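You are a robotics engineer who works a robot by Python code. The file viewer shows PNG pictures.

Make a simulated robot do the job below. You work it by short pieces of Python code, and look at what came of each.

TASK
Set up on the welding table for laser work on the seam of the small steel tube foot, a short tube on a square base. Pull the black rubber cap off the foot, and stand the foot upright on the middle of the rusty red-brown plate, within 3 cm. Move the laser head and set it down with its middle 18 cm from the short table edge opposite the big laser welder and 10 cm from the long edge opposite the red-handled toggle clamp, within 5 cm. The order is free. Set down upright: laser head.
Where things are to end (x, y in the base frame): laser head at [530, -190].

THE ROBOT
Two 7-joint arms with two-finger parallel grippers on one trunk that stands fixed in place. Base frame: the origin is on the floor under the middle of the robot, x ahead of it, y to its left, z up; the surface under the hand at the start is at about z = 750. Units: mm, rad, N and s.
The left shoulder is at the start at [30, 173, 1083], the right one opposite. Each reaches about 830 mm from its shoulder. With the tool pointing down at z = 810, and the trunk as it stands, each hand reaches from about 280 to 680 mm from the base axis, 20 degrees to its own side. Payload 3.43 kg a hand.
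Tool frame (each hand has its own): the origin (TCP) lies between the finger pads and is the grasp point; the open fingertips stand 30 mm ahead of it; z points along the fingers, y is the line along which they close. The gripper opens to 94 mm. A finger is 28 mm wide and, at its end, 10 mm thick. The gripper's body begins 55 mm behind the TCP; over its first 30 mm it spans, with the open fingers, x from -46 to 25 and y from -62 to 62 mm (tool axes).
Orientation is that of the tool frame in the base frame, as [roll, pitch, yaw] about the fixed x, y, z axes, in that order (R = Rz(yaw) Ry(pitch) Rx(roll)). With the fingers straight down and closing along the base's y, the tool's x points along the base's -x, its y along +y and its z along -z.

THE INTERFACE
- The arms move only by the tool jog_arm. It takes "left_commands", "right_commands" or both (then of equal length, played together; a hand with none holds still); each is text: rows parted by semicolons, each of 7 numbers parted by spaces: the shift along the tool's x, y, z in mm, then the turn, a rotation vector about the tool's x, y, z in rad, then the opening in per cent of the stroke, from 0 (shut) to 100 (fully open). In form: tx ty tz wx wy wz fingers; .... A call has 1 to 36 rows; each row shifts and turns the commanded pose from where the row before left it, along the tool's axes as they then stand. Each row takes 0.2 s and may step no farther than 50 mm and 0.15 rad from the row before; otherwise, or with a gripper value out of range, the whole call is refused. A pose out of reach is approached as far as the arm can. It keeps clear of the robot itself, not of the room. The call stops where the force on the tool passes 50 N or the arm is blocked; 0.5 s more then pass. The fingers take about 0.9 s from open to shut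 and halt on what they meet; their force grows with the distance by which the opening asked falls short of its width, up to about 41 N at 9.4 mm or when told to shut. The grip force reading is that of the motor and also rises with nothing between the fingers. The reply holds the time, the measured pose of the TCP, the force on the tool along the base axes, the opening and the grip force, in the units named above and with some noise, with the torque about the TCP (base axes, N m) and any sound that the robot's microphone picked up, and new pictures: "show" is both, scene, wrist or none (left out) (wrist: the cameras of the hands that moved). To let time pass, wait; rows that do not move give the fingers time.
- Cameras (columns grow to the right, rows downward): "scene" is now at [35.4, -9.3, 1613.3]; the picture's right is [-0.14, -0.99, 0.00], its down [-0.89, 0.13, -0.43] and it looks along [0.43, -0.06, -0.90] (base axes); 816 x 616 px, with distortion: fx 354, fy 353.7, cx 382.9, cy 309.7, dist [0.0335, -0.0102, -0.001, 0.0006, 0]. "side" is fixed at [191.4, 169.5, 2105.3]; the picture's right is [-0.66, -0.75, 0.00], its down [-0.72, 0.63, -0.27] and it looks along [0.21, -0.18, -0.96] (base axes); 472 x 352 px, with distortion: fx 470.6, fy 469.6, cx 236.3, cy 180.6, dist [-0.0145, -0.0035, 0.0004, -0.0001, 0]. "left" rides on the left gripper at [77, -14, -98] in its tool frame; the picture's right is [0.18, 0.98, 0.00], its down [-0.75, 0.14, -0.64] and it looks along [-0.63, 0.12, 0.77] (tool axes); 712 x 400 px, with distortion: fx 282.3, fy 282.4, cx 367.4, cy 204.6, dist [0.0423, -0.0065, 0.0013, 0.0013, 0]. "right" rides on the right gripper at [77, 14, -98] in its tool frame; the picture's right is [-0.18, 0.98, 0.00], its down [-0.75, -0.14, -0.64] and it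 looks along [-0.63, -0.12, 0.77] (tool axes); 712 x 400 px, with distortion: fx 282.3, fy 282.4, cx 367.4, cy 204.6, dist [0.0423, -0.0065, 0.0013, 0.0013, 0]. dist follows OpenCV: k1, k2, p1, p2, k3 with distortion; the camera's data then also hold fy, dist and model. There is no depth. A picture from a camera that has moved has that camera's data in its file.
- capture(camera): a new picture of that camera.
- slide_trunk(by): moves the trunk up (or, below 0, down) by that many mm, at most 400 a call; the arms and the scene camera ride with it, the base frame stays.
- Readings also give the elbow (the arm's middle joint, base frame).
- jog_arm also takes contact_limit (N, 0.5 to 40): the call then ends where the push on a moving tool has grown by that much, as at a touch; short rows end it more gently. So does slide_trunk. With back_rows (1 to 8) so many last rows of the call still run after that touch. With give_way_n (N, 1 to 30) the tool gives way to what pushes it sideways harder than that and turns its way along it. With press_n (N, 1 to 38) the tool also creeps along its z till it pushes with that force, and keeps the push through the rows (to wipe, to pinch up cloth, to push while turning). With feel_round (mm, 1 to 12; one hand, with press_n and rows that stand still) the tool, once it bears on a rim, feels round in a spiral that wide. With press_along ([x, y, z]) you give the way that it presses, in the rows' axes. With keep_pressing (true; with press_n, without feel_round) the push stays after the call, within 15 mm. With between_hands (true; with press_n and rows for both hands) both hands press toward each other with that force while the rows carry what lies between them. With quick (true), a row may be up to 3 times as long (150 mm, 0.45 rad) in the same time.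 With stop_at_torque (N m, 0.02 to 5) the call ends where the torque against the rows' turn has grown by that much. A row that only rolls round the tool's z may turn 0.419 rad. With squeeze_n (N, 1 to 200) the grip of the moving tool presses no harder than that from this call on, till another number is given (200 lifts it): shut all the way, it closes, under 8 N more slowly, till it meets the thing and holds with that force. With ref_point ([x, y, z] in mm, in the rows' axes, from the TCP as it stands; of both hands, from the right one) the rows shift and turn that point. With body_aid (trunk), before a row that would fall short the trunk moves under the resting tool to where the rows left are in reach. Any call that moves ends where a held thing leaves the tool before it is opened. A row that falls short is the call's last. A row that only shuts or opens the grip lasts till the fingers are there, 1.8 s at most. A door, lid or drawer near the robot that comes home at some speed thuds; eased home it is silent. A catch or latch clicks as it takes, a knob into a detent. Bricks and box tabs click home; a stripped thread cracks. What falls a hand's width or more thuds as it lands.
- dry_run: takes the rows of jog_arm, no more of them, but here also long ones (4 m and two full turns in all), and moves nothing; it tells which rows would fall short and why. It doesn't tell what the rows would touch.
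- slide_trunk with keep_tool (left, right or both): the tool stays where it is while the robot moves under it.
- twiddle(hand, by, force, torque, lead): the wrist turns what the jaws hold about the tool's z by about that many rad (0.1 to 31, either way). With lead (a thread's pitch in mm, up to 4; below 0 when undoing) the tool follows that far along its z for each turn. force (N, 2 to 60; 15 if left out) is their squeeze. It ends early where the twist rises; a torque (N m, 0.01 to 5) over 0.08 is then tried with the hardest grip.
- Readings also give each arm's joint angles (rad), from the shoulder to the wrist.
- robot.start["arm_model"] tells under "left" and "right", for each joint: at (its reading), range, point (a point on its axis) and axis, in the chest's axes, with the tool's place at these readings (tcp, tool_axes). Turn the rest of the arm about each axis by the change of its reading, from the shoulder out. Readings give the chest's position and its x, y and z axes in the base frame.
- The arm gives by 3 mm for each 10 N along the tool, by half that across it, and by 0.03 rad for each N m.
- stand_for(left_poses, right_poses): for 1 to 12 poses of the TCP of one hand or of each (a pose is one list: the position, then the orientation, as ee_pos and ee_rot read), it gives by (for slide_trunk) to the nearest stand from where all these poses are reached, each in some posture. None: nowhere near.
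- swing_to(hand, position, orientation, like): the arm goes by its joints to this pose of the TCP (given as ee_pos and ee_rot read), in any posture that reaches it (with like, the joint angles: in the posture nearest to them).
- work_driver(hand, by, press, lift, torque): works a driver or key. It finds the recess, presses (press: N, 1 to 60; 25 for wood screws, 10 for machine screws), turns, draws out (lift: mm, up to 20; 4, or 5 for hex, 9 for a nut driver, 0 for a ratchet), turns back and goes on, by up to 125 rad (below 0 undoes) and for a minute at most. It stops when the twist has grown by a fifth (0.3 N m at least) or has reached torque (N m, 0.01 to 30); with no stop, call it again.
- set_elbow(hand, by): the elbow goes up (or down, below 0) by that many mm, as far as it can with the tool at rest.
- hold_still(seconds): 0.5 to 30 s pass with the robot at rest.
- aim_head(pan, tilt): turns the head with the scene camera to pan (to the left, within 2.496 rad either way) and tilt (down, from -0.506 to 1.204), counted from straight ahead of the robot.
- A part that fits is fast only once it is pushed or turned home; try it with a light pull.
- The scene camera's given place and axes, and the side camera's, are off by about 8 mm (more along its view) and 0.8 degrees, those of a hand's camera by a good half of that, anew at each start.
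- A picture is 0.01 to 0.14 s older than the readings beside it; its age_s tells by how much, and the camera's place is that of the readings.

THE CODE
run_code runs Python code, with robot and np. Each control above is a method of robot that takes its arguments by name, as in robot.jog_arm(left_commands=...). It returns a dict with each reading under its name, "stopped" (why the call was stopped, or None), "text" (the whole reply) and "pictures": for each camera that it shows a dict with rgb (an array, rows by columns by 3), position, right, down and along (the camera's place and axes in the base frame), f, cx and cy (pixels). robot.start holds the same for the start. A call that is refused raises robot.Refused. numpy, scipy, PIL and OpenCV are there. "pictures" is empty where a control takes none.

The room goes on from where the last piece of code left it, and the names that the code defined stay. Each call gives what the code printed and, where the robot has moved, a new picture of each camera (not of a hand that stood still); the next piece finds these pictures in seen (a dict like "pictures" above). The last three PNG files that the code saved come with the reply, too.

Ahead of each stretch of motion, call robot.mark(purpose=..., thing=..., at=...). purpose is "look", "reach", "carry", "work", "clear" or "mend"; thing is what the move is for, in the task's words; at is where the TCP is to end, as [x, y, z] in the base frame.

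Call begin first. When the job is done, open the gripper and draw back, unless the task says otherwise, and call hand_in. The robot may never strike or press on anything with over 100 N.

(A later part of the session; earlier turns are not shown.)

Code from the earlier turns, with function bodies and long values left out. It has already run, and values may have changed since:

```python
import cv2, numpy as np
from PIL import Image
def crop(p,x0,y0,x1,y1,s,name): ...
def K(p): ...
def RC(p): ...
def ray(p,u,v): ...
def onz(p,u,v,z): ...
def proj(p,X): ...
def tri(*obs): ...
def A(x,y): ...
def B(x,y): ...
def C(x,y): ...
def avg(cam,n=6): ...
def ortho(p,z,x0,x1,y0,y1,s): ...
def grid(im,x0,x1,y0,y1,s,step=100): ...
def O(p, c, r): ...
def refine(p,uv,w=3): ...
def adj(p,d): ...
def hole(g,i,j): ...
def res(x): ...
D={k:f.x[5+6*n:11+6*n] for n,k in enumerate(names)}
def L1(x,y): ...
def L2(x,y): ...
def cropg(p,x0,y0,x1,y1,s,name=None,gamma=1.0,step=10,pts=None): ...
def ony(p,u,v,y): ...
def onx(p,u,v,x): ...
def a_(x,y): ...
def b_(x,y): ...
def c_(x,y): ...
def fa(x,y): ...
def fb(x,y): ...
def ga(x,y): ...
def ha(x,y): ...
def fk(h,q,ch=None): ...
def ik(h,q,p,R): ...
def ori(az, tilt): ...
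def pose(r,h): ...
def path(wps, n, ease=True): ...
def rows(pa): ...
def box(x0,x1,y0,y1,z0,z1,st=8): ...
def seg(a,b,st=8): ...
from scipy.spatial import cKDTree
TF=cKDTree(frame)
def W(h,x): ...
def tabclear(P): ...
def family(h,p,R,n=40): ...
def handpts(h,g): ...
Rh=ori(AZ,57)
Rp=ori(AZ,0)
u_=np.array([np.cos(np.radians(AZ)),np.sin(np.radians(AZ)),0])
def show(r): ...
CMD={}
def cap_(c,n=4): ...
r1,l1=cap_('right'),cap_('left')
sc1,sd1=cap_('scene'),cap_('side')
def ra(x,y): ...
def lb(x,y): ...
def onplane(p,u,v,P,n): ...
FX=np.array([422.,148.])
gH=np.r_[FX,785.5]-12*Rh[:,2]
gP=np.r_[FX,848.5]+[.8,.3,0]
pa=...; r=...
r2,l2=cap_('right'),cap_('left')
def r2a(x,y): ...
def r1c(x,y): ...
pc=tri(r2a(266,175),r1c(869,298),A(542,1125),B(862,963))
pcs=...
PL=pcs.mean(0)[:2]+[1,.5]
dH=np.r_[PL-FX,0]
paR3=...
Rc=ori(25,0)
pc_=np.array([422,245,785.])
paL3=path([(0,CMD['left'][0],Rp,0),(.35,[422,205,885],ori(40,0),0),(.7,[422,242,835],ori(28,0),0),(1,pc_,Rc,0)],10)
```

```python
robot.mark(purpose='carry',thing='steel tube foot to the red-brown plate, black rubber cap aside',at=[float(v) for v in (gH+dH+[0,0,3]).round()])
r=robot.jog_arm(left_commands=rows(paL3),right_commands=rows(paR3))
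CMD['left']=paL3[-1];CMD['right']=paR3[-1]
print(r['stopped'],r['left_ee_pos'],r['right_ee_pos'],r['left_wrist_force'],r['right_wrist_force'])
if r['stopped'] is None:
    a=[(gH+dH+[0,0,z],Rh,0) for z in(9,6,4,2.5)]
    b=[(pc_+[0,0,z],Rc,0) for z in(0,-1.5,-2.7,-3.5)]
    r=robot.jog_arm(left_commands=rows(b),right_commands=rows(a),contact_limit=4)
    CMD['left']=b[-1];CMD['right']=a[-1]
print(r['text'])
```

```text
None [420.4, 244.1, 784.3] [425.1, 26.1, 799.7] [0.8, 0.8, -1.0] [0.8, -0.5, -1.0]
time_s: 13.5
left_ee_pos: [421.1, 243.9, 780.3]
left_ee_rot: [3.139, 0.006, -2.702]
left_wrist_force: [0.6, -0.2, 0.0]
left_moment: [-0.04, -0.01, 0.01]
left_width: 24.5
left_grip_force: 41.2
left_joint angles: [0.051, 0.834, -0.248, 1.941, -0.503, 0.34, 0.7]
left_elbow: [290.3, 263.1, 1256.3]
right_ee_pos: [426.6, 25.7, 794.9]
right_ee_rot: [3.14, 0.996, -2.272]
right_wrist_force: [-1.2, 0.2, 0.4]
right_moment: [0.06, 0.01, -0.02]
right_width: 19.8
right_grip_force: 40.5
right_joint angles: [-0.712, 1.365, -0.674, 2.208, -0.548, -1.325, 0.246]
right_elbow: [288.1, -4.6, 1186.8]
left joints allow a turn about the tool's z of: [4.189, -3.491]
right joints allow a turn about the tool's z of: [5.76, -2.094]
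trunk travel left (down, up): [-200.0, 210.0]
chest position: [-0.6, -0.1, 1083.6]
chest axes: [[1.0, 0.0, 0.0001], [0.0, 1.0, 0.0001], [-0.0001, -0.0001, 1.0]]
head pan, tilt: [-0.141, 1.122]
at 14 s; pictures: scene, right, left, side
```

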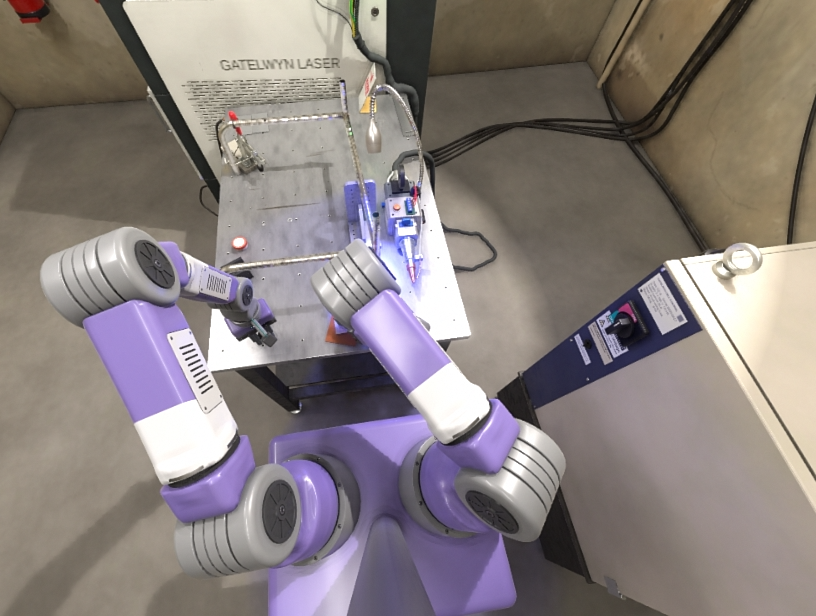

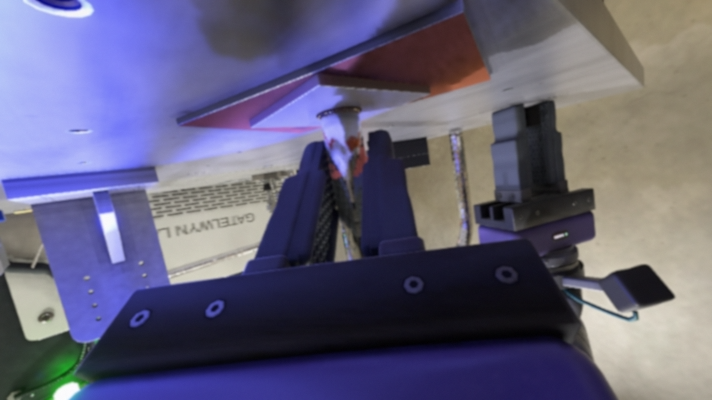

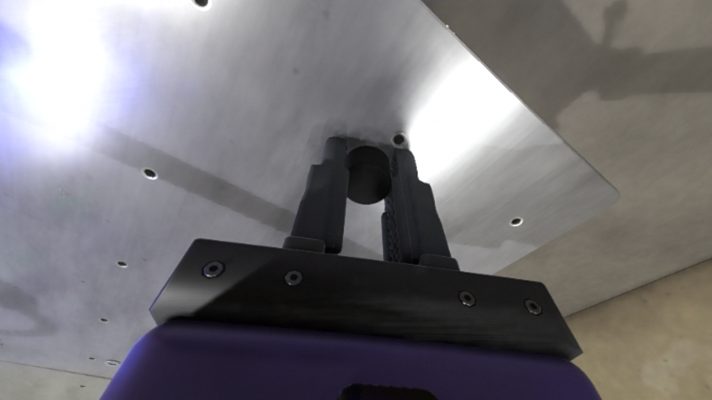

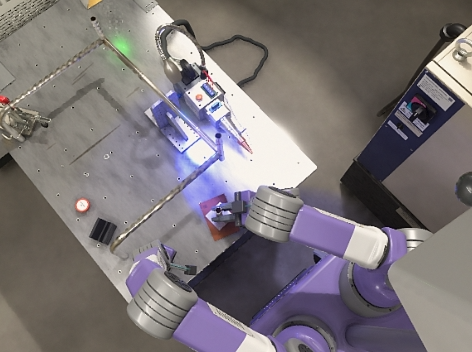

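```python
goose=np.array([(786,-217,846),(795,-220,880),(802,-222,914),(810,-220,945),(816,-212,980),(818,-200,1010),(813,-182,1052),(812,-164,1083),(808,-144,1110),(804,-126,1122),(793,-109,1130),(783,-99,1122),(765,-92,1090)],float)
goose=np.vstack([seg(a,b) for a,b in zip(goose[:-1],goose[1:])])
lamp=seg([712,-85,1036],[760,-90,1085])
headp=np.vstack([box(698,830,-215,-125,825,835),box(642,698,-193,-139,810,818),box(668,682,-183,-153,820,844),box(712,758,-200,-182,835,848),box(772,792,-215,-195,835,862),seg([504,-161,795],[642,-166,812])])
TG,TL,TH=cKDTree(goose),cKDTree(lamp),cKDTree(headp)
TFo=cKDTree(seg([433,33,755],[433,33,842]))
YAW=-2.4
Rd=ori(YAW,53);ud=np.array([np.cos(np.radians(YAW)),np.sin(np.radians(YAW)),0])
gD=np.array([795,-172.5,882.]);preD=gD-75*ud+[0,0,22]
p0=CMD['right'][0]
paR4=path([(0,p0,Rh,55),(.14,p0-38*u_+[0,0,22],Rh,55),(.33,[400,-85,880],ori(28,50),50),(.52,[465,-165,920],ori(5,50),45),(.72,[585,-172,920],ori(YAW,52),42),(1,preD,Rd,42)],22)
p1=CMD['left'][0]
paL4=path([(0,p1,Rc,55),(.2,p1+[0,0,45],Rc,60),(.6,[385,255,940],ori(5,0),100),(1,[385,255,940],ori(5,0),100)],22)
def chk(pa,qR):
    for a in pa:
        qR,e=ik('right',qR,a[0],a[1]);J=fk('right',qR)[2];A_=W('right',a);arm=np.vstack([seg(J[1],J[3]),seg(J[3],J[5])])
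        print(a[0].round(),'frame',round(TF.query(A_)[0].min()-10),'arm',round(TF.query(arm)[0].min()-60),'foot',round(TFo.query(A_)[0].min()-10),'goose',round(TG.query(A_)[0].min()-6),'lamp',round(TL.query(A_)[0].min()-18),'head',round(TH.query(A_)[0].min()),qR.round(2),J[3].round(),round(e,3))
    return qR
q=chk(paR4,r['right_joint angles'])
paR5=path([(0,preD,Rd,42),(1,gD,Rd,38)],6)
q=chk(paR5,q)
print(robot.dry_run(left_commands=rows(paL4+[paL4[-1]]*6),right_commands=rows(paR4+paR5[1:]))['text'])
```

```text
[426.  26. 795.] frame 67 arm 157 foot 15 goose 370 lamp 292 head 120 [-0.71  1.36 -0.68  2.21 -0.55 -1.32  0.25] [ 287.   -5. 1187.] 0.0
[420.  23. 797.] frame 71 arm 163 foot 13 goose 374 lamp 295 head 123 [-0.71  1.36 -0.68  2.23 -0.55 -1.34  0.24] [ 286.   -5. 1189.] 0.0
[413.  17. 801.] frame 75 arm 171 foot 11 goose 378 lamp 298 head 124 [-0.71  1.35 -0.69  2.27 -0.56 -1.36  0.23] [ 286.   -7. 1191.] 0.0
[406.  10. 807.] frame 80 arm 179 foot 11 goose 381 lamp 300 head 124 [-0.71  1.33 -0.7   2.3  -0.58 -1.38  0.21] [ 286.  -10. 1196.] 0.0
[402.  -1. 814.] frame 83 arm 183 foot 17 goose 381 lamp 299 head 123 [-0.71  1.31 -0.73  2.34 -0.61 -1.41  0.21] [ 286.  -15. 1202.] 0.0
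[401. -15. 826.] frame 85 arm 187 foot 20 goose 378 lamp 294 head 120 [-0.71  1.27 -0.76  2.38 -0.63 -1.4   0.22] [ 285.  -22. 1213.] 0.0
[401. -35. 843.] frame 79 arm 197 foot 28 goose 373 lamp 290 head 125 [-0.73  1.2  -0.8   2.44 -0.62 -1.34  0.26] [ 276.  -28. 1236.] 0.0
[400. -60. 862.] frame 73 arm 211 foot 45 goose 365 lamp 289 head 116 [-0.78  1.11 -0.85  2.52 -0.57 -1.24  0.32] [ 260.  -35. 1265.] 0.0
[400. -85. 880.] frame 80 arm 222 foot 71 goose 357 lamp 294 head 108 [-0.82  1.03 -0.91  2.57 -0.52 -1.16  0.36] [ 245.  -44. 1288.] 0.008
[ 408. -112.  895.] frame 89 arm 222 foot 103 goose 343 lamp 287 head 103 [-0.83  0.96 -0.96  2.57 -0.49 -1.09  0.41] [ 236.  -56. 1304.] 0.037
[ 429. -142.  910.] frame 74 arm 218 foot 136 goose 321 lamp 272 head 101 [-0.84  0.91 -1.01  2.55 -0.46 -0.97  0.47] [ 228.  -69. 1317.] 0.0
[ 456. -162.  919.] frame 66 arm 198 foot 161 goose 297 lamp 245 head 102 [-0.84  0.89 -1.03  2.47 -0.42 -0.85  0.53] [ 226.  -74. 1321.] 0.0
[ 484. -167.  920.] frame 60 arm 172 foot 160 goose 271 lamp 221 head 96 [-0.83  0.91 -1.02  2.37 -0.37 -0.76  0.57] [ 231.  -69. 1315.] 0.0
[ 519. -170.  920.] frame 38 arm 141 foot 161 goose 238 lamp 192 head 92 [-0.8   0.95 -1.    2.25 -0.34 -0.68  0.62] [ 241.  -67. 1304.] 0.0
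[ 556. -172.  920.] frame 32 arm 109 foot 170 goose 204 lamp 159 head 87 [-0.75  0.99 -0.97  2.11 -0.33 -0.59  0.66] [ 254.  -68. 1292.] 0.0
[ 588. -172.  920.] frame 31 arm 85 foot 170 goose 173 lamp 128 head 79 [-0.7   1.02 -0.94  1.98 -0.35 -0.52  0.69] [ 266.  -73. 1282.] 0.0
[ 615. -172.  919.] frame 30 arm 66 foot 175 goose 147 lamp 104 head 59 [-0.64  1.04 -0.9   1.87 -0.38 -0.46  0.71] [ 277.  -80. 1271.] 0.0
[ 640. -172.  917.] frame 36 arm 52 foot 180 goose 123 lamp 83 head 45 [-0.59  1.06 -0.87  1.76 -0.4  -0.41  0.74] [ 287.  -88. 1260.] 0.0
[ 662. -172.  915.] frame 36 arm 43 foot 185 goose 101 lamp 67 head 41 [-0.54  1.09 -0.83  1.65 -0.43 -0.35  0.76] [ 297.  -96. 1249.] 0.0
[ 681. -171.  912.] frame 36 arm 38 foot 192 goose 82 lamp 56 head 38 [-0.49  1.11 -0.79  1.56 -0.46 -0.3   0.77] [ 305. -103. 1238.] 0.0
[ 697. -171.  909.] frame 36 arm 34 foot 198 goose 66 lamp 49 head 31 [-0.44  1.13 -0.76  1.47 -0.48 -0.26  0.78] [ 313. -110. 1227.] 0.0
[ 710. -170.  906.] frame 36 arm 32 foot 204 goose 54 lamp 43 head 29 [-0.41  1.15 -0.72  1.4  -0.51 -0.22  0.79] [ 318. -117. 1218.] 0.0
[ 720. -169.  904.] frame 36 arm 31 foot 209 goose 45 lamp 39 head 27 [-0.37  1.16 -0.69  1.34 -0.53 -0.19  0.8 ] [ 323. -122. 1211.] 0.0
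[ 720. -169.  904.] frame 36 arm 31 foot 209 goose 45 lamp 39 head 27 [-0.37  1.16 -0.69  1.34 -0.53 -0.19  0.8 ] [ 323. -122. 1211.] 0.0
[ 729. -170.  901.] frame 36 arm 32 foot 213 goose 36 lamp 37 head 24 [-0.34  1.18 -0.66  1.28 -0.55 -0.16  0.8 ] [ 327. -128. 1203.] 0.0
[ 742. -170.  898.] frame 37 arm 33 foot 221 goose 25 lamp 38 head 17 [-0.29  1.2  -0.6   1.19 -0.59 -0.11  0.8 ] [ 333. -138. 1191.] 0.0
[ 758. -171.  893.] frame 38 arm 35 foot 231 goose 15 lamp 36 head 5 [-0.22  1.23 -0.51  1.07 -0.64 -0.04  0.79] [ 340. -151. 1174.] 0.0
[ 773. -172.  888.] frame 39 arm 39 foot 239 goose 12 lamp 38 head 6 [-0.14  1.27 -0.4   0.94 -0.69  0.05  0.75] [ 345. -165. 1153.] 0.0
[ 786. -172.  885.] frame 41 arm 42 foot 243 goose 7 lamp 33 head 5 [-0.07  1.32 -0.27  0.8  -0.73  0.13  0.68] [ 350. -176. 1131.] 0.0
[ 795. -172.  882.] frame 42 arm 44 foot 247 goose 6 lamp 29 head 6 [-0.02  1.37 -0.17  0.69 -0.74  0.2   0.6 ] [ 352. -182. 1112.] 0.0
right hand would fall short: row 8, 9 (row 8: joint 4 at its end (1 is at the shoulder); short by 8.0 mm and 0.035 rad; another posture of the arm reaches the last pose; with body_aid the robot looks for a place from which the rows are in reach)
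at 14 s; pictures: scene, side
```

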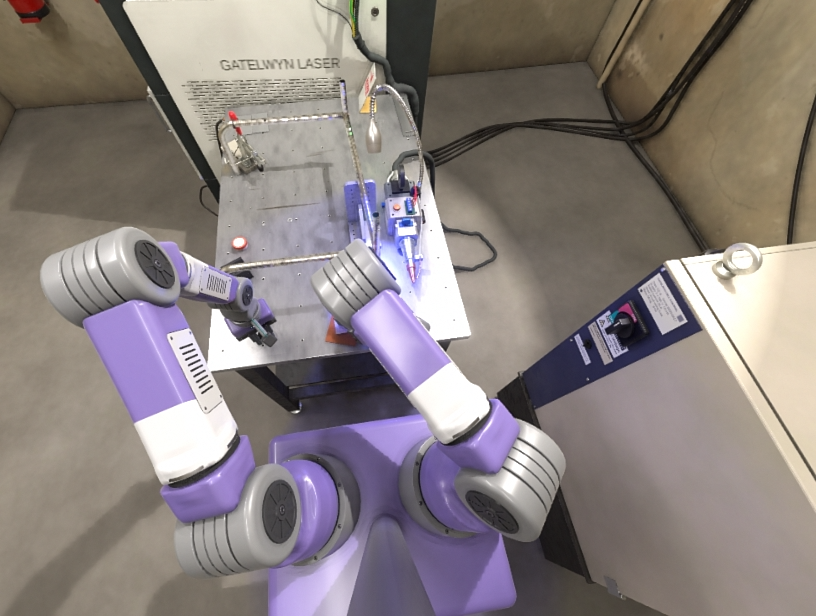

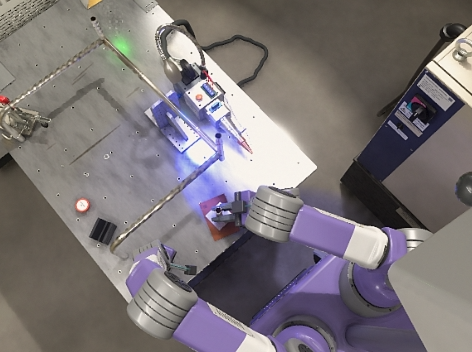

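```python
pB=p0-42*u_+[0,0,24]
a=[CMD['right'],(p0,Rh,55)]+path([(0,p0,Rh,55),(1,pB,Rh,55)],5)[1:]
b=[CMD['left'],(p1,Rc,50)]+path([(0,p1,Rc,50),(.4,p1+[0,0,35],Rc,60),(1,p1+[-15,4,125],ori(15,0),100)],5)[1:]
robot.mark(purpose='clear',thing='steel tube foot and black rubber cap',at=[float(v) for v in pB.round()])
r=robot.jog_arm(left_commands=rows(b),right_commands=rows(a))
CMD['left']=b[-1];CMD['right']=a[-1]
print(r['text'])
paR4=path([(0,pB,Rh,55),(.24,[412,-80,862],ori(30,47),50),(.46,[475,-168,905],ori(5,47),45),(.7,[590,-174,918],ori(YAW,51),40),(1,preD,Rd,36)],18)
q=chk(paR4,r['right_joint angles'])
paR5=path([(0,preD,Rd,36),(1,gD,Rd,33)],6)
print(robot.dry_run(right_commands=rows(paR4+paR5[1:]))['text'])
```

```text
time_s: 15.8
left_ee_pos: [406.8, 250.0, 905.7]
left_ee_rot: [-3.137, 0.003, -2.879]
left_wrist_force: [0.6, 0.2, -0.3]
left_moment: [0.01, 0.0, 0.05]
left_width: 94.1
left_grip_force: 0.1
left_joint angles: [0.042, 0.469, -0.145, 2.042, -0.483, 0.627, 0.485]
left_elbow: [207.0, 277.4, 1334.0]
right_ee_pos: [399.8, -6.8, 818.0]
right_ee_rot: [3.14, 0.998, -2.272]
right_wrist_force: [-0.7, 0.0, 0.6]
right_moment: [0.03, 0.0, 0.0]
right_width: 52.1
right_grip_force: 0.2
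right_joint angles: [-0.705, 1.306, -0.744, 2.36, -0.62, -1.429, 0.204]
right_elbow: [288.2, -16.2, 1203.3]
left joints allow a turn about the tool's z of: [4.014, -3.665]
right joints allow a turn about the tool's z of: [5.934, -2.269]
trunk travel left (down, up): [-200.0, 210.0]
chest position: [1.1, 0.2, 1082.2]
chest axes: [[1.0, 0.0, -0.0001], [0.0, 1.0, -0.0001], [0.0001, 0.0001, 1.0]]
head pan, tilt: [-0.141, 1.122]
[399.  -6. 819.] frame 86 arm 185 foot 22 goose 382 lamp 299 head 122 [-0.71  1.3  -0.75  2.36 -0.62 -1.42  0.21] [ 286.  -17. 1204.] 0.0
[399. -14. 824.] frame 86 arm 189 foot 21 goose 379 lamp 296 head 122 [-0.72  1.27 -0.76  2.38 -0.62 -1.38  0.23] [ 282.  -18. 1215.] 0.0
[400. -25. 831.] frame 85 arm 192 foot 23 goose 376 lamp 292 head 123 [-0.75  1.23 -0.79  2.41 -0.61 -1.32  0.27] [ 275.  -20. 1228.] 0.0
[403. -39. 839.] frame 78 arm 196 foot 29 goose 371 lamp 288 head 121 [-0.77  1.18 -0.82  2.44 -0.61 -1.24  0.31] [ 268.  -23. 1244.] 0.0
[406. -56. 849.] frame 70 arm 199 foot 38 goose 361 lamp 284 head 111 [-0.79  1.13 -0.85  2.46 -0.6  -1.17  0.36] [ 260.  -28. 1259.] 0.0
[411. -76. 860.] frame 68 arm 203 foot 56 goose 349 lamp 282 head 96 [-0.8   1.08 -0.89  2.49 -0.58 -1.1   0.4 ] [ 253.  -36. 1274.] 0.0
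[ 420. -103.  873.] frame 73 arm 206 foot 85 goose 332 lamp 282 head 83 [-0.81  1.03 -0.93  2.5  -0.55 -1.04  0.45] [ 248.  -47. 1287.] 0.0
[ 439. -137.  889.] frame 64 arm 201 foot 127 goose 309 lamp 274 head 77 [-0.8   0.97 -0.98  2.47 -0.51 -0.94  0.52] [ 243.  -62. 1301.] 0.0
[ 464. -164.  901.] frame 63 arm 185 foot 156 goose 286 lamp 249 head 83 [-0.8   0.93 -1.02  2.41 -0.48 -0.81  0.59] [ 239.  -70. 1309.] 0.0
[ 491. -170.  908.] frame 57 arm 162 foot 157 goose 262 lamp 223 head 83 [-0.8   0.94 -1.02  2.32 -0.44 -0.71  0.64] [ 239.  -68. 1307.] 0.0
[ 525. -172.  913.] frame 36 arm 133 foot 162 goose 231 lamp 189 head 84 [-0.78  0.97 -1.    2.21 -0.41 -0.63  0.68] [ 246.  -66. 1300.] 0.0
[ 561. -174.  917.] frame 34 arm 104 foot 172 goose 198 lamp 153 head 83 [-0.74  1.   -0.98  2.08 -0.4  -0.56  0.72] [ 257.  -67. 1289.] 0.0
[ 593. -174.  918.] frame 33 arm 80 foot 173 goose 167 lamp 123 head 74 [-0.69  1.03 -0.95  1.95 -0.41 -0.5   0.75] [ 268.  -73. 1278.] 0.0
[ 622. -174.  917.] frame 34 arm 62 foot 178 goose 140 lamp 98 head 53 [-0.63  1.05 -0.91  1.83 -0.43 -0.44  0.78] [ 280.  -80. 1267.] 0.0
[ 648. -173.  916.] frame 38 arm 49 foot 183 goose 114 lamp 77 head 43 [-0.58  1.08 -0.87  1.71 -0.46 -0.38  0.8 ] [ 291.  -88. 1255.] 0.0
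[ 672. -173.  913.] frame 38 arm 41 foot 189 goose 92 lamp 61 head 40 [-0.52  1.11 -0.83  1.6  -0.49 -0.33  0.82] [ 301.  -97. 1242.] 0.0
[ 692. -172.  910.] frame 37 arm 36 foot 196 goose 72 lamp 51 head 33 [-0.47  1.13 -0.79  1.5  -0.52 -0.28  0.84] [ 310. -105. 1230.] 0.0
[ 708. -170.  907.] frame 36 arm 33 foot 203 goose 57 lamp 44 head 30 [-0.42  1.15 -0.75  1.41 -0.55 -0.23  0.85] [ 317. -112. 1219.] 0.0
[ 720. -169.  904.] frame 36 arm 31 foot 209 goose 46 lamp 39 head 27 [-0.38  1.17 -0.71  1.34 -0.57 -0.19  0.86] [ 323. -119. 1210.] 0.0
Traceback (most recent call last):
  File "code21", line 12, in <module>
    print(robot.dry_run(right_commands=rows(paR4+paR5[1:]))['text'])
                                       ~~~~^^^^^^^^^^^^^^^
  File "code9", line 43, in rows
    assert mx[0]<50 and mx[1]<.15,mx
           ^^^^^^^^^^^^^^^^^^^^^^
AssertionError: [np.float64(42.087898727475455), np.float64(0.15818351552593574)]
at 16 s; pictures: scene, right, left, side
```

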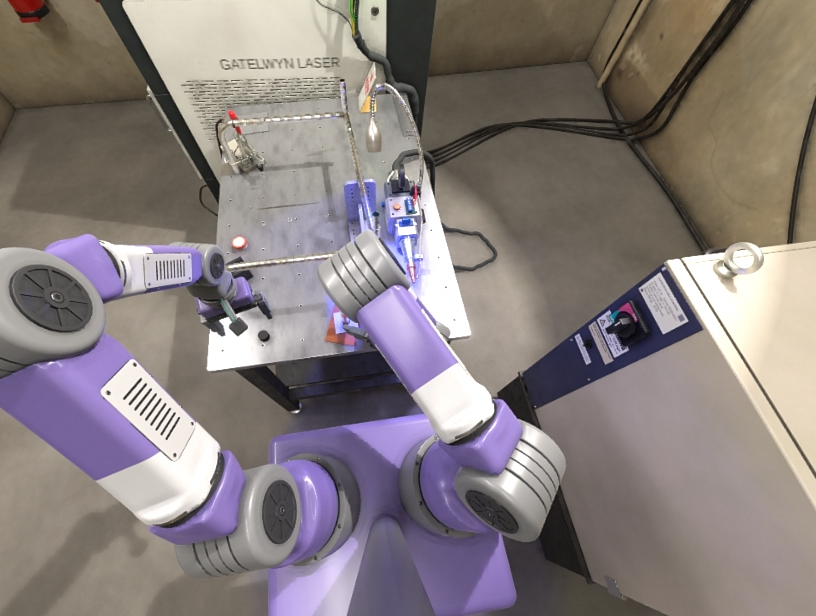

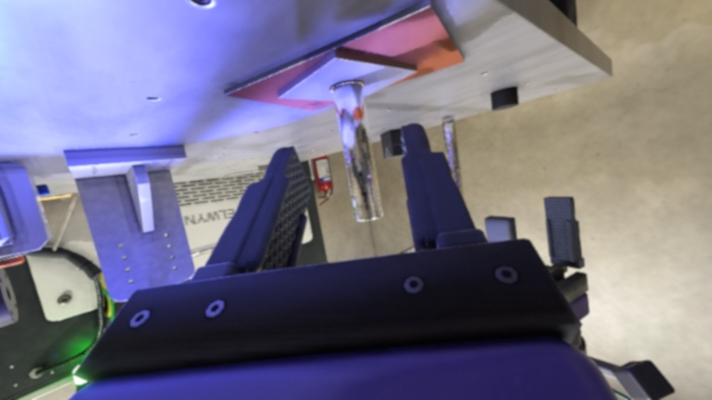

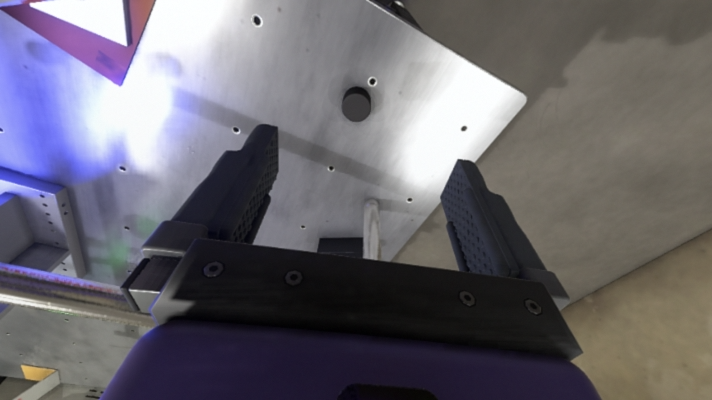

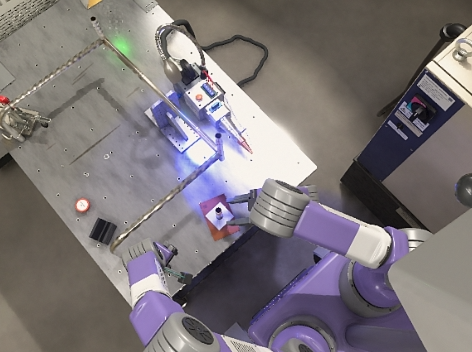

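```python
paR4=path([(0,pB,Rh,55),(.24,[412,-80,862],ori(30,47),50),(.47,[475,-168,905],ori(5,47),45),(.7,[590,-174,918],ori(YAW,51),40),(1,preD,Rd,36)],20)
d=robot.dry_run(right_commands=rows(paR4+paR5[1:]))['text'];print(d)
if d.startswith('every row'):
    robot.mark(purpose='reach',thing='laser head',at=[float(v) for v in gD.round()])
    r=robot.jog_arm(right_commands=rows(paR4));CMD['right']=paR4[-1]
    print(r['text'])
```

```text
every row is in reach
time_s: 20.2
left_ee_pos: [408.9, 249.0, 906.1]
left_ee_rot: [-3.137, 0.001, -2.877]
left_wrist_force: [0.4, -0.2, 0.9]
left_moment: [0.01, -0.03, 0.0]
left_width: 94.1
left_grip_force: 0.2
left_joint angles: [0.066, 0.471, -0.115, 2.039, -0.503, 0.634, 0.503]
left_elbow: [204.5, 280.5, 1328.6]
right_ee_pos: [720.2, -168.6, 903.7]
right_ee_rot: [3.135, 0.923, 3.089]
right_wrist_force: [-0.6, 0.1, 0.0]
right_moment: [0.01, -0.05, -0.01]
right_width: 34.4
right_grip_force: 0.1
right_joint angles: [-0.384, 1.168, -0.703, 1.342, -0.55, -0.192, 0.834]
right_elbow: [324.3, -118.8, 1211.3]
right joints allow a turn about the tool's z of: [5.76, -5.411]
trunk travel left (down, up): [-200.0, 210.0]
chest position: [-0.6, -0.7, 1083.3]
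chest axes: [[1.0, 0.0, -0.0002], [0.0, 1.0, 0.0001], [0.0002, -0.0001, 1.0]]
head pan, tilt: [-0.141, 1.122]
at 20 s; pictures: scene, right, side
```

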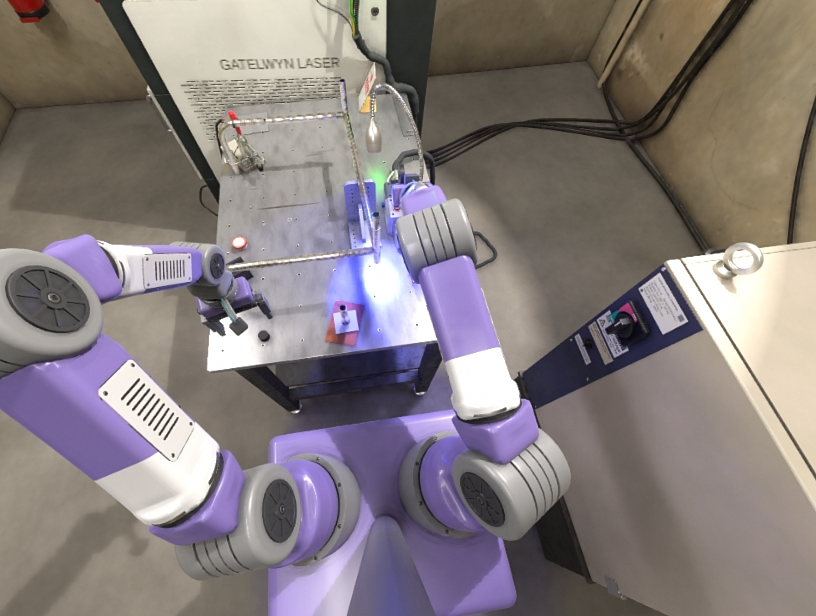

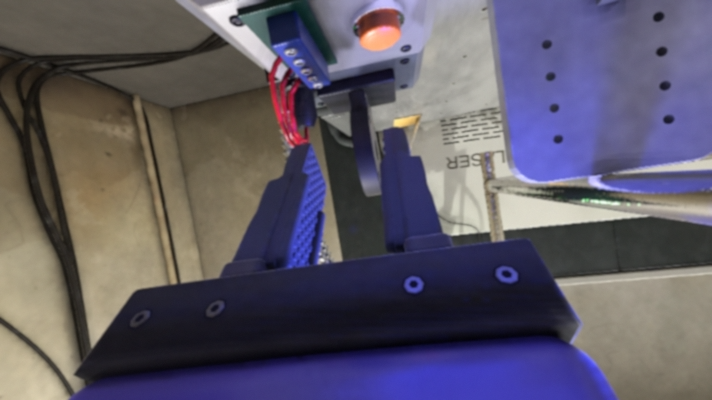

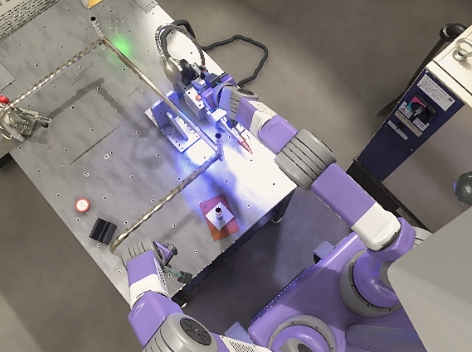

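```python
r3=cap_('right');sc3=cap_('scene');sd3=cap_('side')
th=np.linspace(0,2*np.pi,16,endpoint=False)
vd=np.array([-ud[1],ud[0],0])
dc=np.array([801.6,-172.7,876])
pts=np.vstack([dc+s*vd+31.5*(np.outer(np.cos(th),ud)+np.outer(np.sin(th),[0,0,1])) for s in(-6,6)])
cropg(r3,250,0,440,220,5,'a.png',.55,pts=pts)
cropg(r3,250,0,440,220,5,'b.png',.55)
cropg(sc3,315,290,375,355,12,'c.png',1,pts=[[431.5,33,756]])
```

```text
at 20 s; pictures: a.png, b.png, c.png
```

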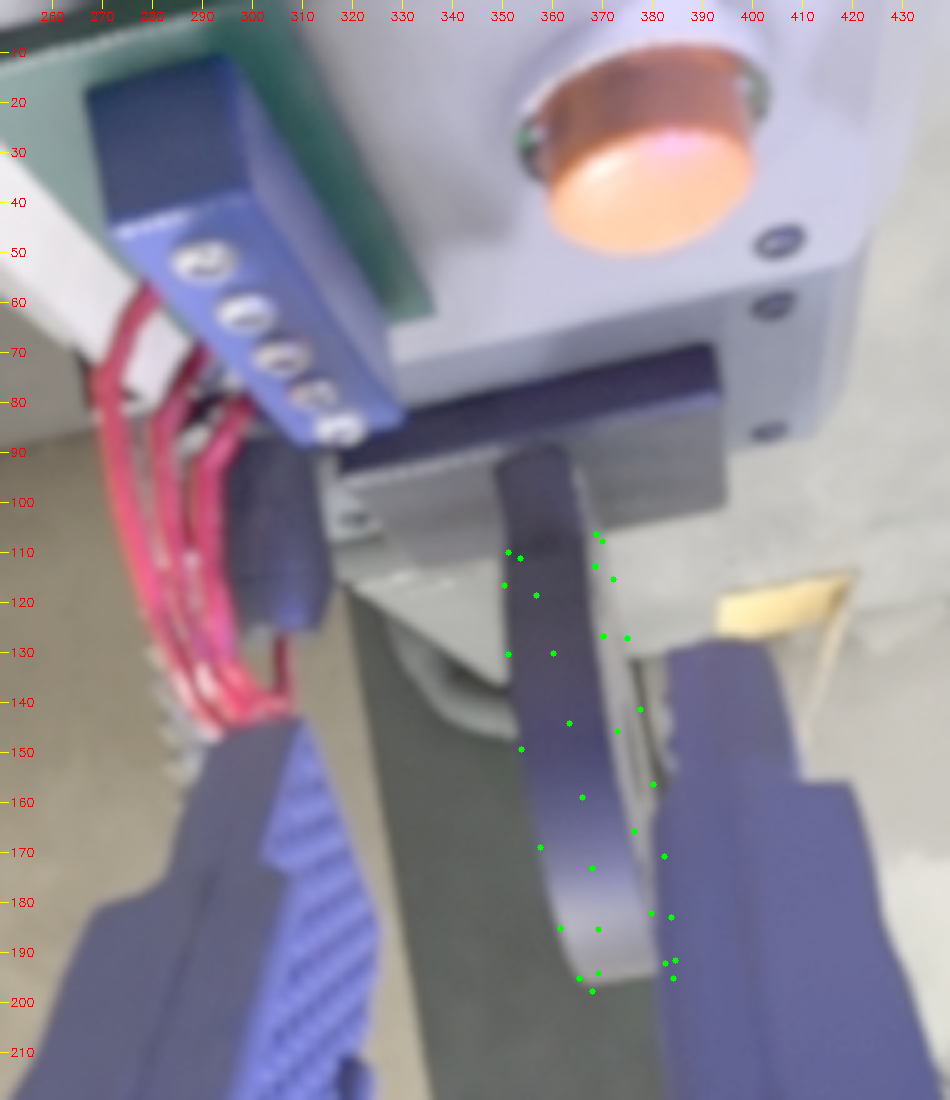

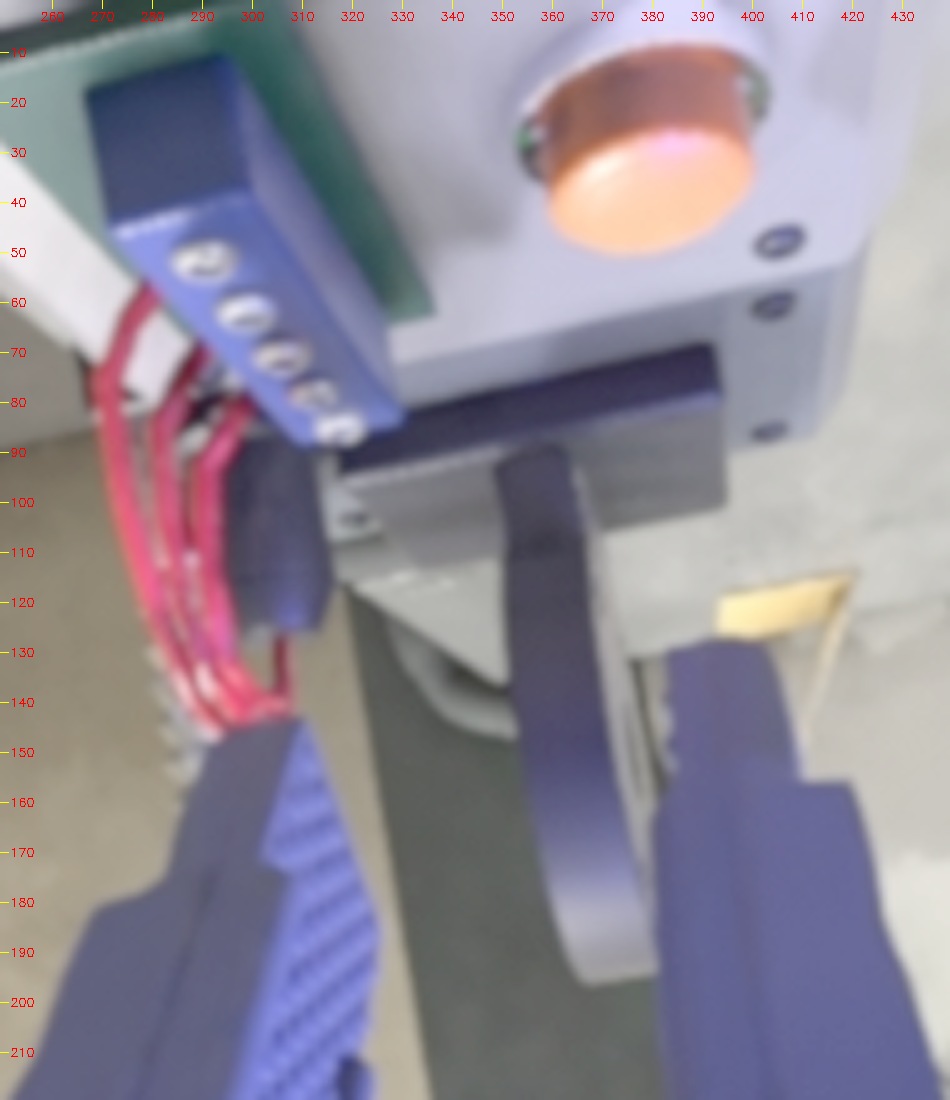

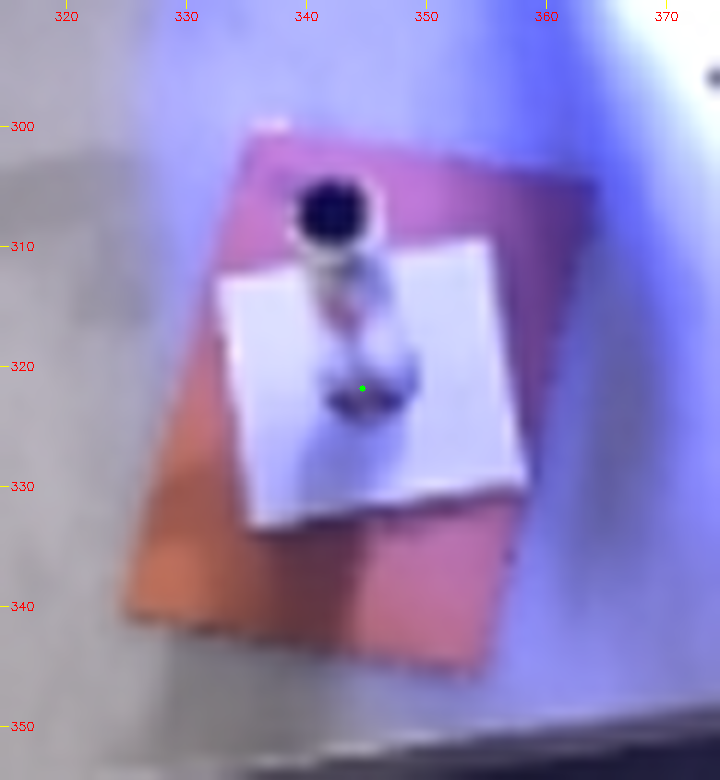

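```python
gD=np.array([796,-173.2,881.5])
paR5=path([(0,preD,Rd,36),(.55,gD-36*Rd[:,2],Rd,32),(1,gD,Rd,30)],7)
q=chk(paR5,r['right_joint angles'])
robot.mark(purpose='reach',thing='laser head',at=[float(v) for v in gD.round()])
r=robot.jog_arm(right_commands=rows(paR5));CMD['right']=paR5[-1]
print(r['stopped'],r['right_ee_pos'],r['right_wrist_force'])
if r['stopped'] is None and np.linalg.norm(r['right_wrist_force'])<4:
    r=robot.jog_arm(right_commands=rows([paR5[-1],(gD,Rd,0)]));CMD['right']=(gD,Rd,0)
print(r['text'])
```

```text
[ 720. -169.  904.] frame 36 arm 31 foot 209 goose 46 lamp 39 head 27 [-0.38  1.17 -0.7   1.34 -0.55 -0.19  0.83] [ 323. -120. 1210.] 0.0
[ 729. -170.  904.] frame 37 arm 32 foot 214 goose 38 lamp 35 head 27 [-0.35  1.18 -0.66  1.28 -0.58 -0.15  0.83] [ 326. -128. 1204.] 0.0
[ 742. -171.  904.] frame 38 arm 34 foot 223 goose 27 lamp 32 head 20 [-0.29  1.19 -0.6   1.2  -0.63 -0.1   0.83] [ 332. -139. 1195.] 0.0
[ 757. -171.  904.] frame 39 arm 38 foot 233 goose 19 lamp 29 head 13 [-0.22  1.2  -0.5   1.09 -0.68 -0.03  0.82] [ 337. -153. 1182.] 0.0
[ 770. -172.  903.] frame 41 arm 41 foot 243 goose 16 lamp 28 head 12 [-0.15  1.23 -0.39  0.98 -0.73  0.05  0.78] [ 342. -167. 1167.] 0.0
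[ 782. -173.  897.] frame 41 arm 44 foot 249 goose 14 lamp 34 head 8 [-0.09  1.28 -0.29  0.86 -0.76  0.12  0.72] [ 347. -176. 1147.] 0.0
[ 791. -173.  888.] frame 42 arm 45 foot 248 goose 10 lamp 31 head 6 [-0.04  1.33 -0.2   0.75 -0.77  0.17  0.66] [ 350. -182. 1125.] 0.0
[ 796. -173.  882.] frame 43 arm 45 foot 247 goose 9 lamp 30 head 4 [-0.01  1.38 -0.15  0.67 -0.77  0.21  0.61] [ 352. -184. 1109.] 0.0
None [797.0, -173.5, 882.0] [0.1, 0.1, -0.2]
time_s: 22.8
left_ee_pos: [408.6, 249.3, 906.1]
left_ee_rot: [-3.137, 0.001, -2.877]
left_wrist_force: [0.3, 0.5, -0.2]
left_mean force: [-0.07, -0.02, 0.0]
left_moment: [-0.02, -0.04, 0.01]
left_width: 94.1
left_grip_force: 0.0
left_joint angles: [0.066, 0.471, -0.115, 2.039, -0.503, 0.634, 0.503]
left_elbow: [204.5, 280.5, 1328.6]
right_ee_pos: [796.5, -170.1, 883.4]
right_ee_rot: [-3.14, 0.923, 3.092]
right_wrist_force: [-1.2, 3.3, 0.9]
right_mean force: [-0.32, 2.25, -0.07]
right_moment: [-0.04, -0.12, -0.49]
right_width: 16.2
right_grip_force: 40.8
right_joint angles: [-0.031, 1.374, -0.182, 0.681, -0.735, 0.208, 0.611]
right_elbow: [353.0, -179.6, 1113.6]
right joints allow a turn about the tool's z of: [3.491, -3.84]
trunk travel left (down, up): [-200.0, 210.0]
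chest position: [-0.9, -0.3, 1083.4]
chest axes: [[1.0, 0.0, 0.0001], [0.0, 1.0, -0.0003], [-0.0001, 0.0003, 1.0]]
head pan, tilt: [-0.141, 1.122]
at 23 s; pictures: scene, right, side
```

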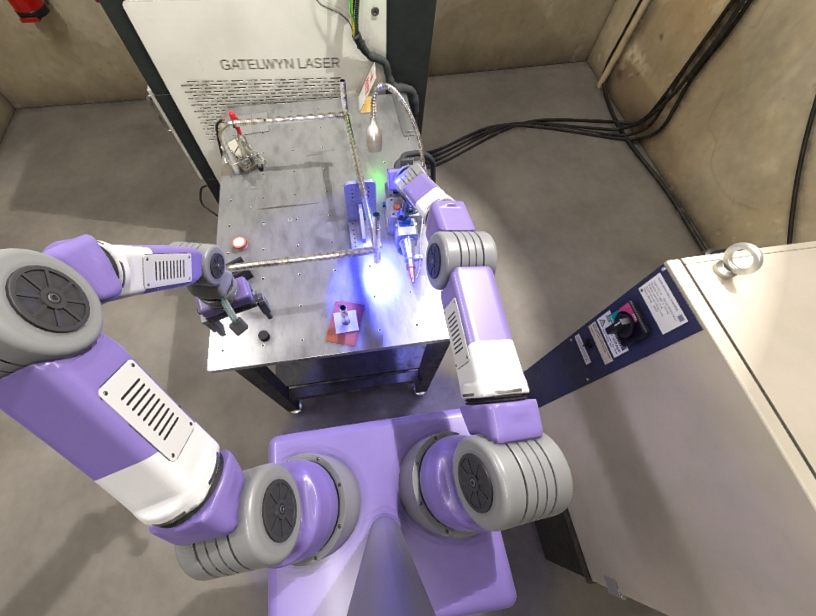

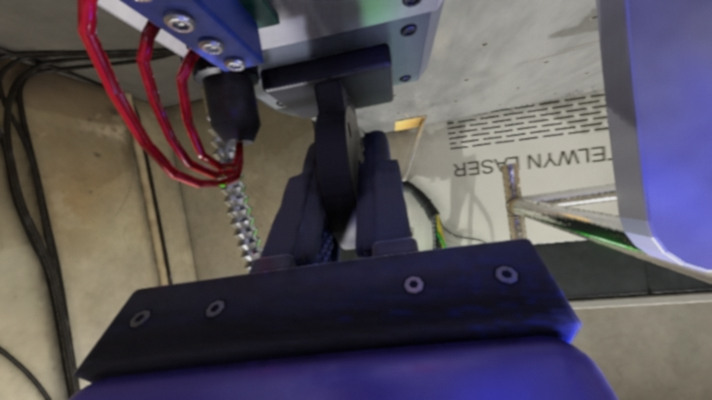

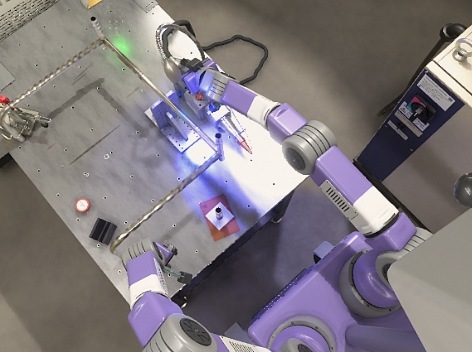

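```python
SH=np.array([-175,-28,0.])
robot.mark(purpose='carry',thing='laser head',at=[float(v) for v in (gD+SH).round()])
pa=path([(0,gD,Rd,0),(1,gD+[-3,-3,22],Rd,0)],5)
r=robot.jog_arm(right_commands=rows(pa));CMD['right']=pa[-1]
print(r['text'])
```

```text
time_s: 24.3
left_ee_pos: [409.1, 248.4, 905.6]
left_ee_rot: [-3.137, 0.0, -2.878]
left_wrist_force: [0.0, -0.4, -0.4]
left_moment: [0.0, -0.01, -0.02]
left_width: 94.1
left_grip_force: 0.1
left_joint angles: [0.066, 0.469, -0.115, 2.039, -0.503, 0.634, 0.503]
left_elbow: [204.5, 280.5, 1328.6]
right_ee_pos: [796.9, -176.5, 891.5]
right_ee_rot: [-3.14, 0.931, 3.1]
right_wrist_force: [0.3, 0.1, -24.4]
right_moment: [0.07, -0.52, -0.12]
right_width: 16.7
right_grip_force: 41.2
right_joint angles: [-0.042, 1.328, -0.208, 0.744, -0.735, 0.173, 0.627]
right_elbow: [351.4, -182.2, 1125.9]
right joints allow a turn about the tool's z of: [3.665, -3.84]
trunk travel left (down, up): [-200.0, 210.0]
chest position: [1.6, -0.0, 1083.3]
chest axes: [[1.0, 0.0, -0.0023], [0.0, 1.0, 0.0005], [0.0023, -0.0005, 1.0]]
head pan, tilt: [-0.141, 1.122]
at 24 s; pictures: scene, right, side
```

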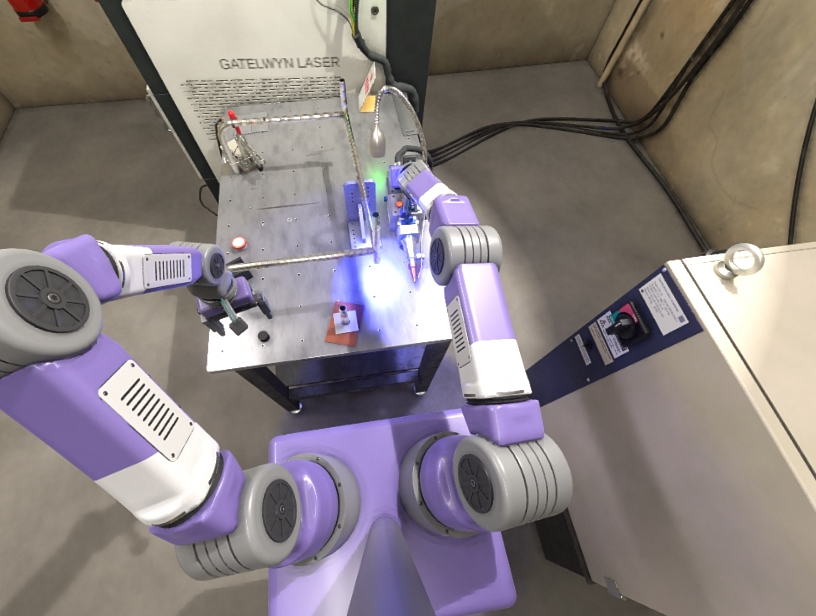

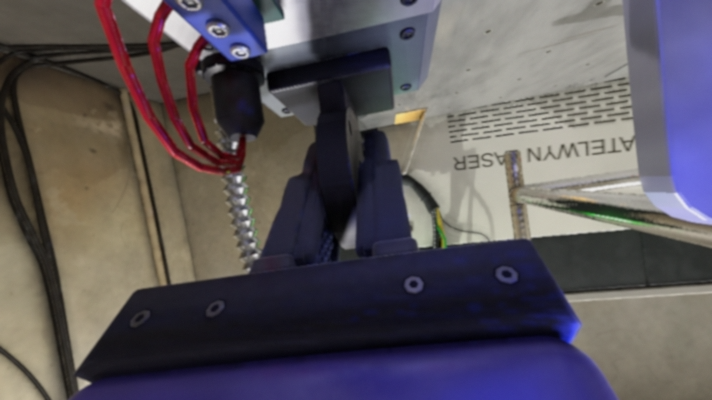

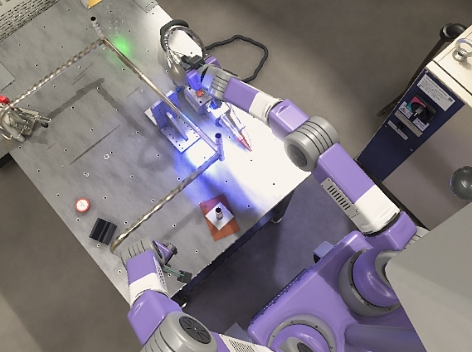

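```python
r4,sc4,sd4,l4=cap_('right'),cap_('scene'),cap_('side'),cap_('left')
a=cropg(sc1,360,75,450,295,5,gamma=1.3);b=cropg(sc4,360,75,450,295,5,gamma=1.3)
Image.fromarray(np.hstack([a,b])).save('a.png')
a=cropg(sd1,150,15,265,165,6,gamma=1.3);b=cropg(sd4,150,15,265,165,6,gamma=1.3)
Image.fromarray(np.hstack([a,b])).save('b.png')
cropg(l4,0,0,356,400,3,'c.png',.8,20)
```

```text
at 25 s; pictures: a.png, b.png, c.png
```

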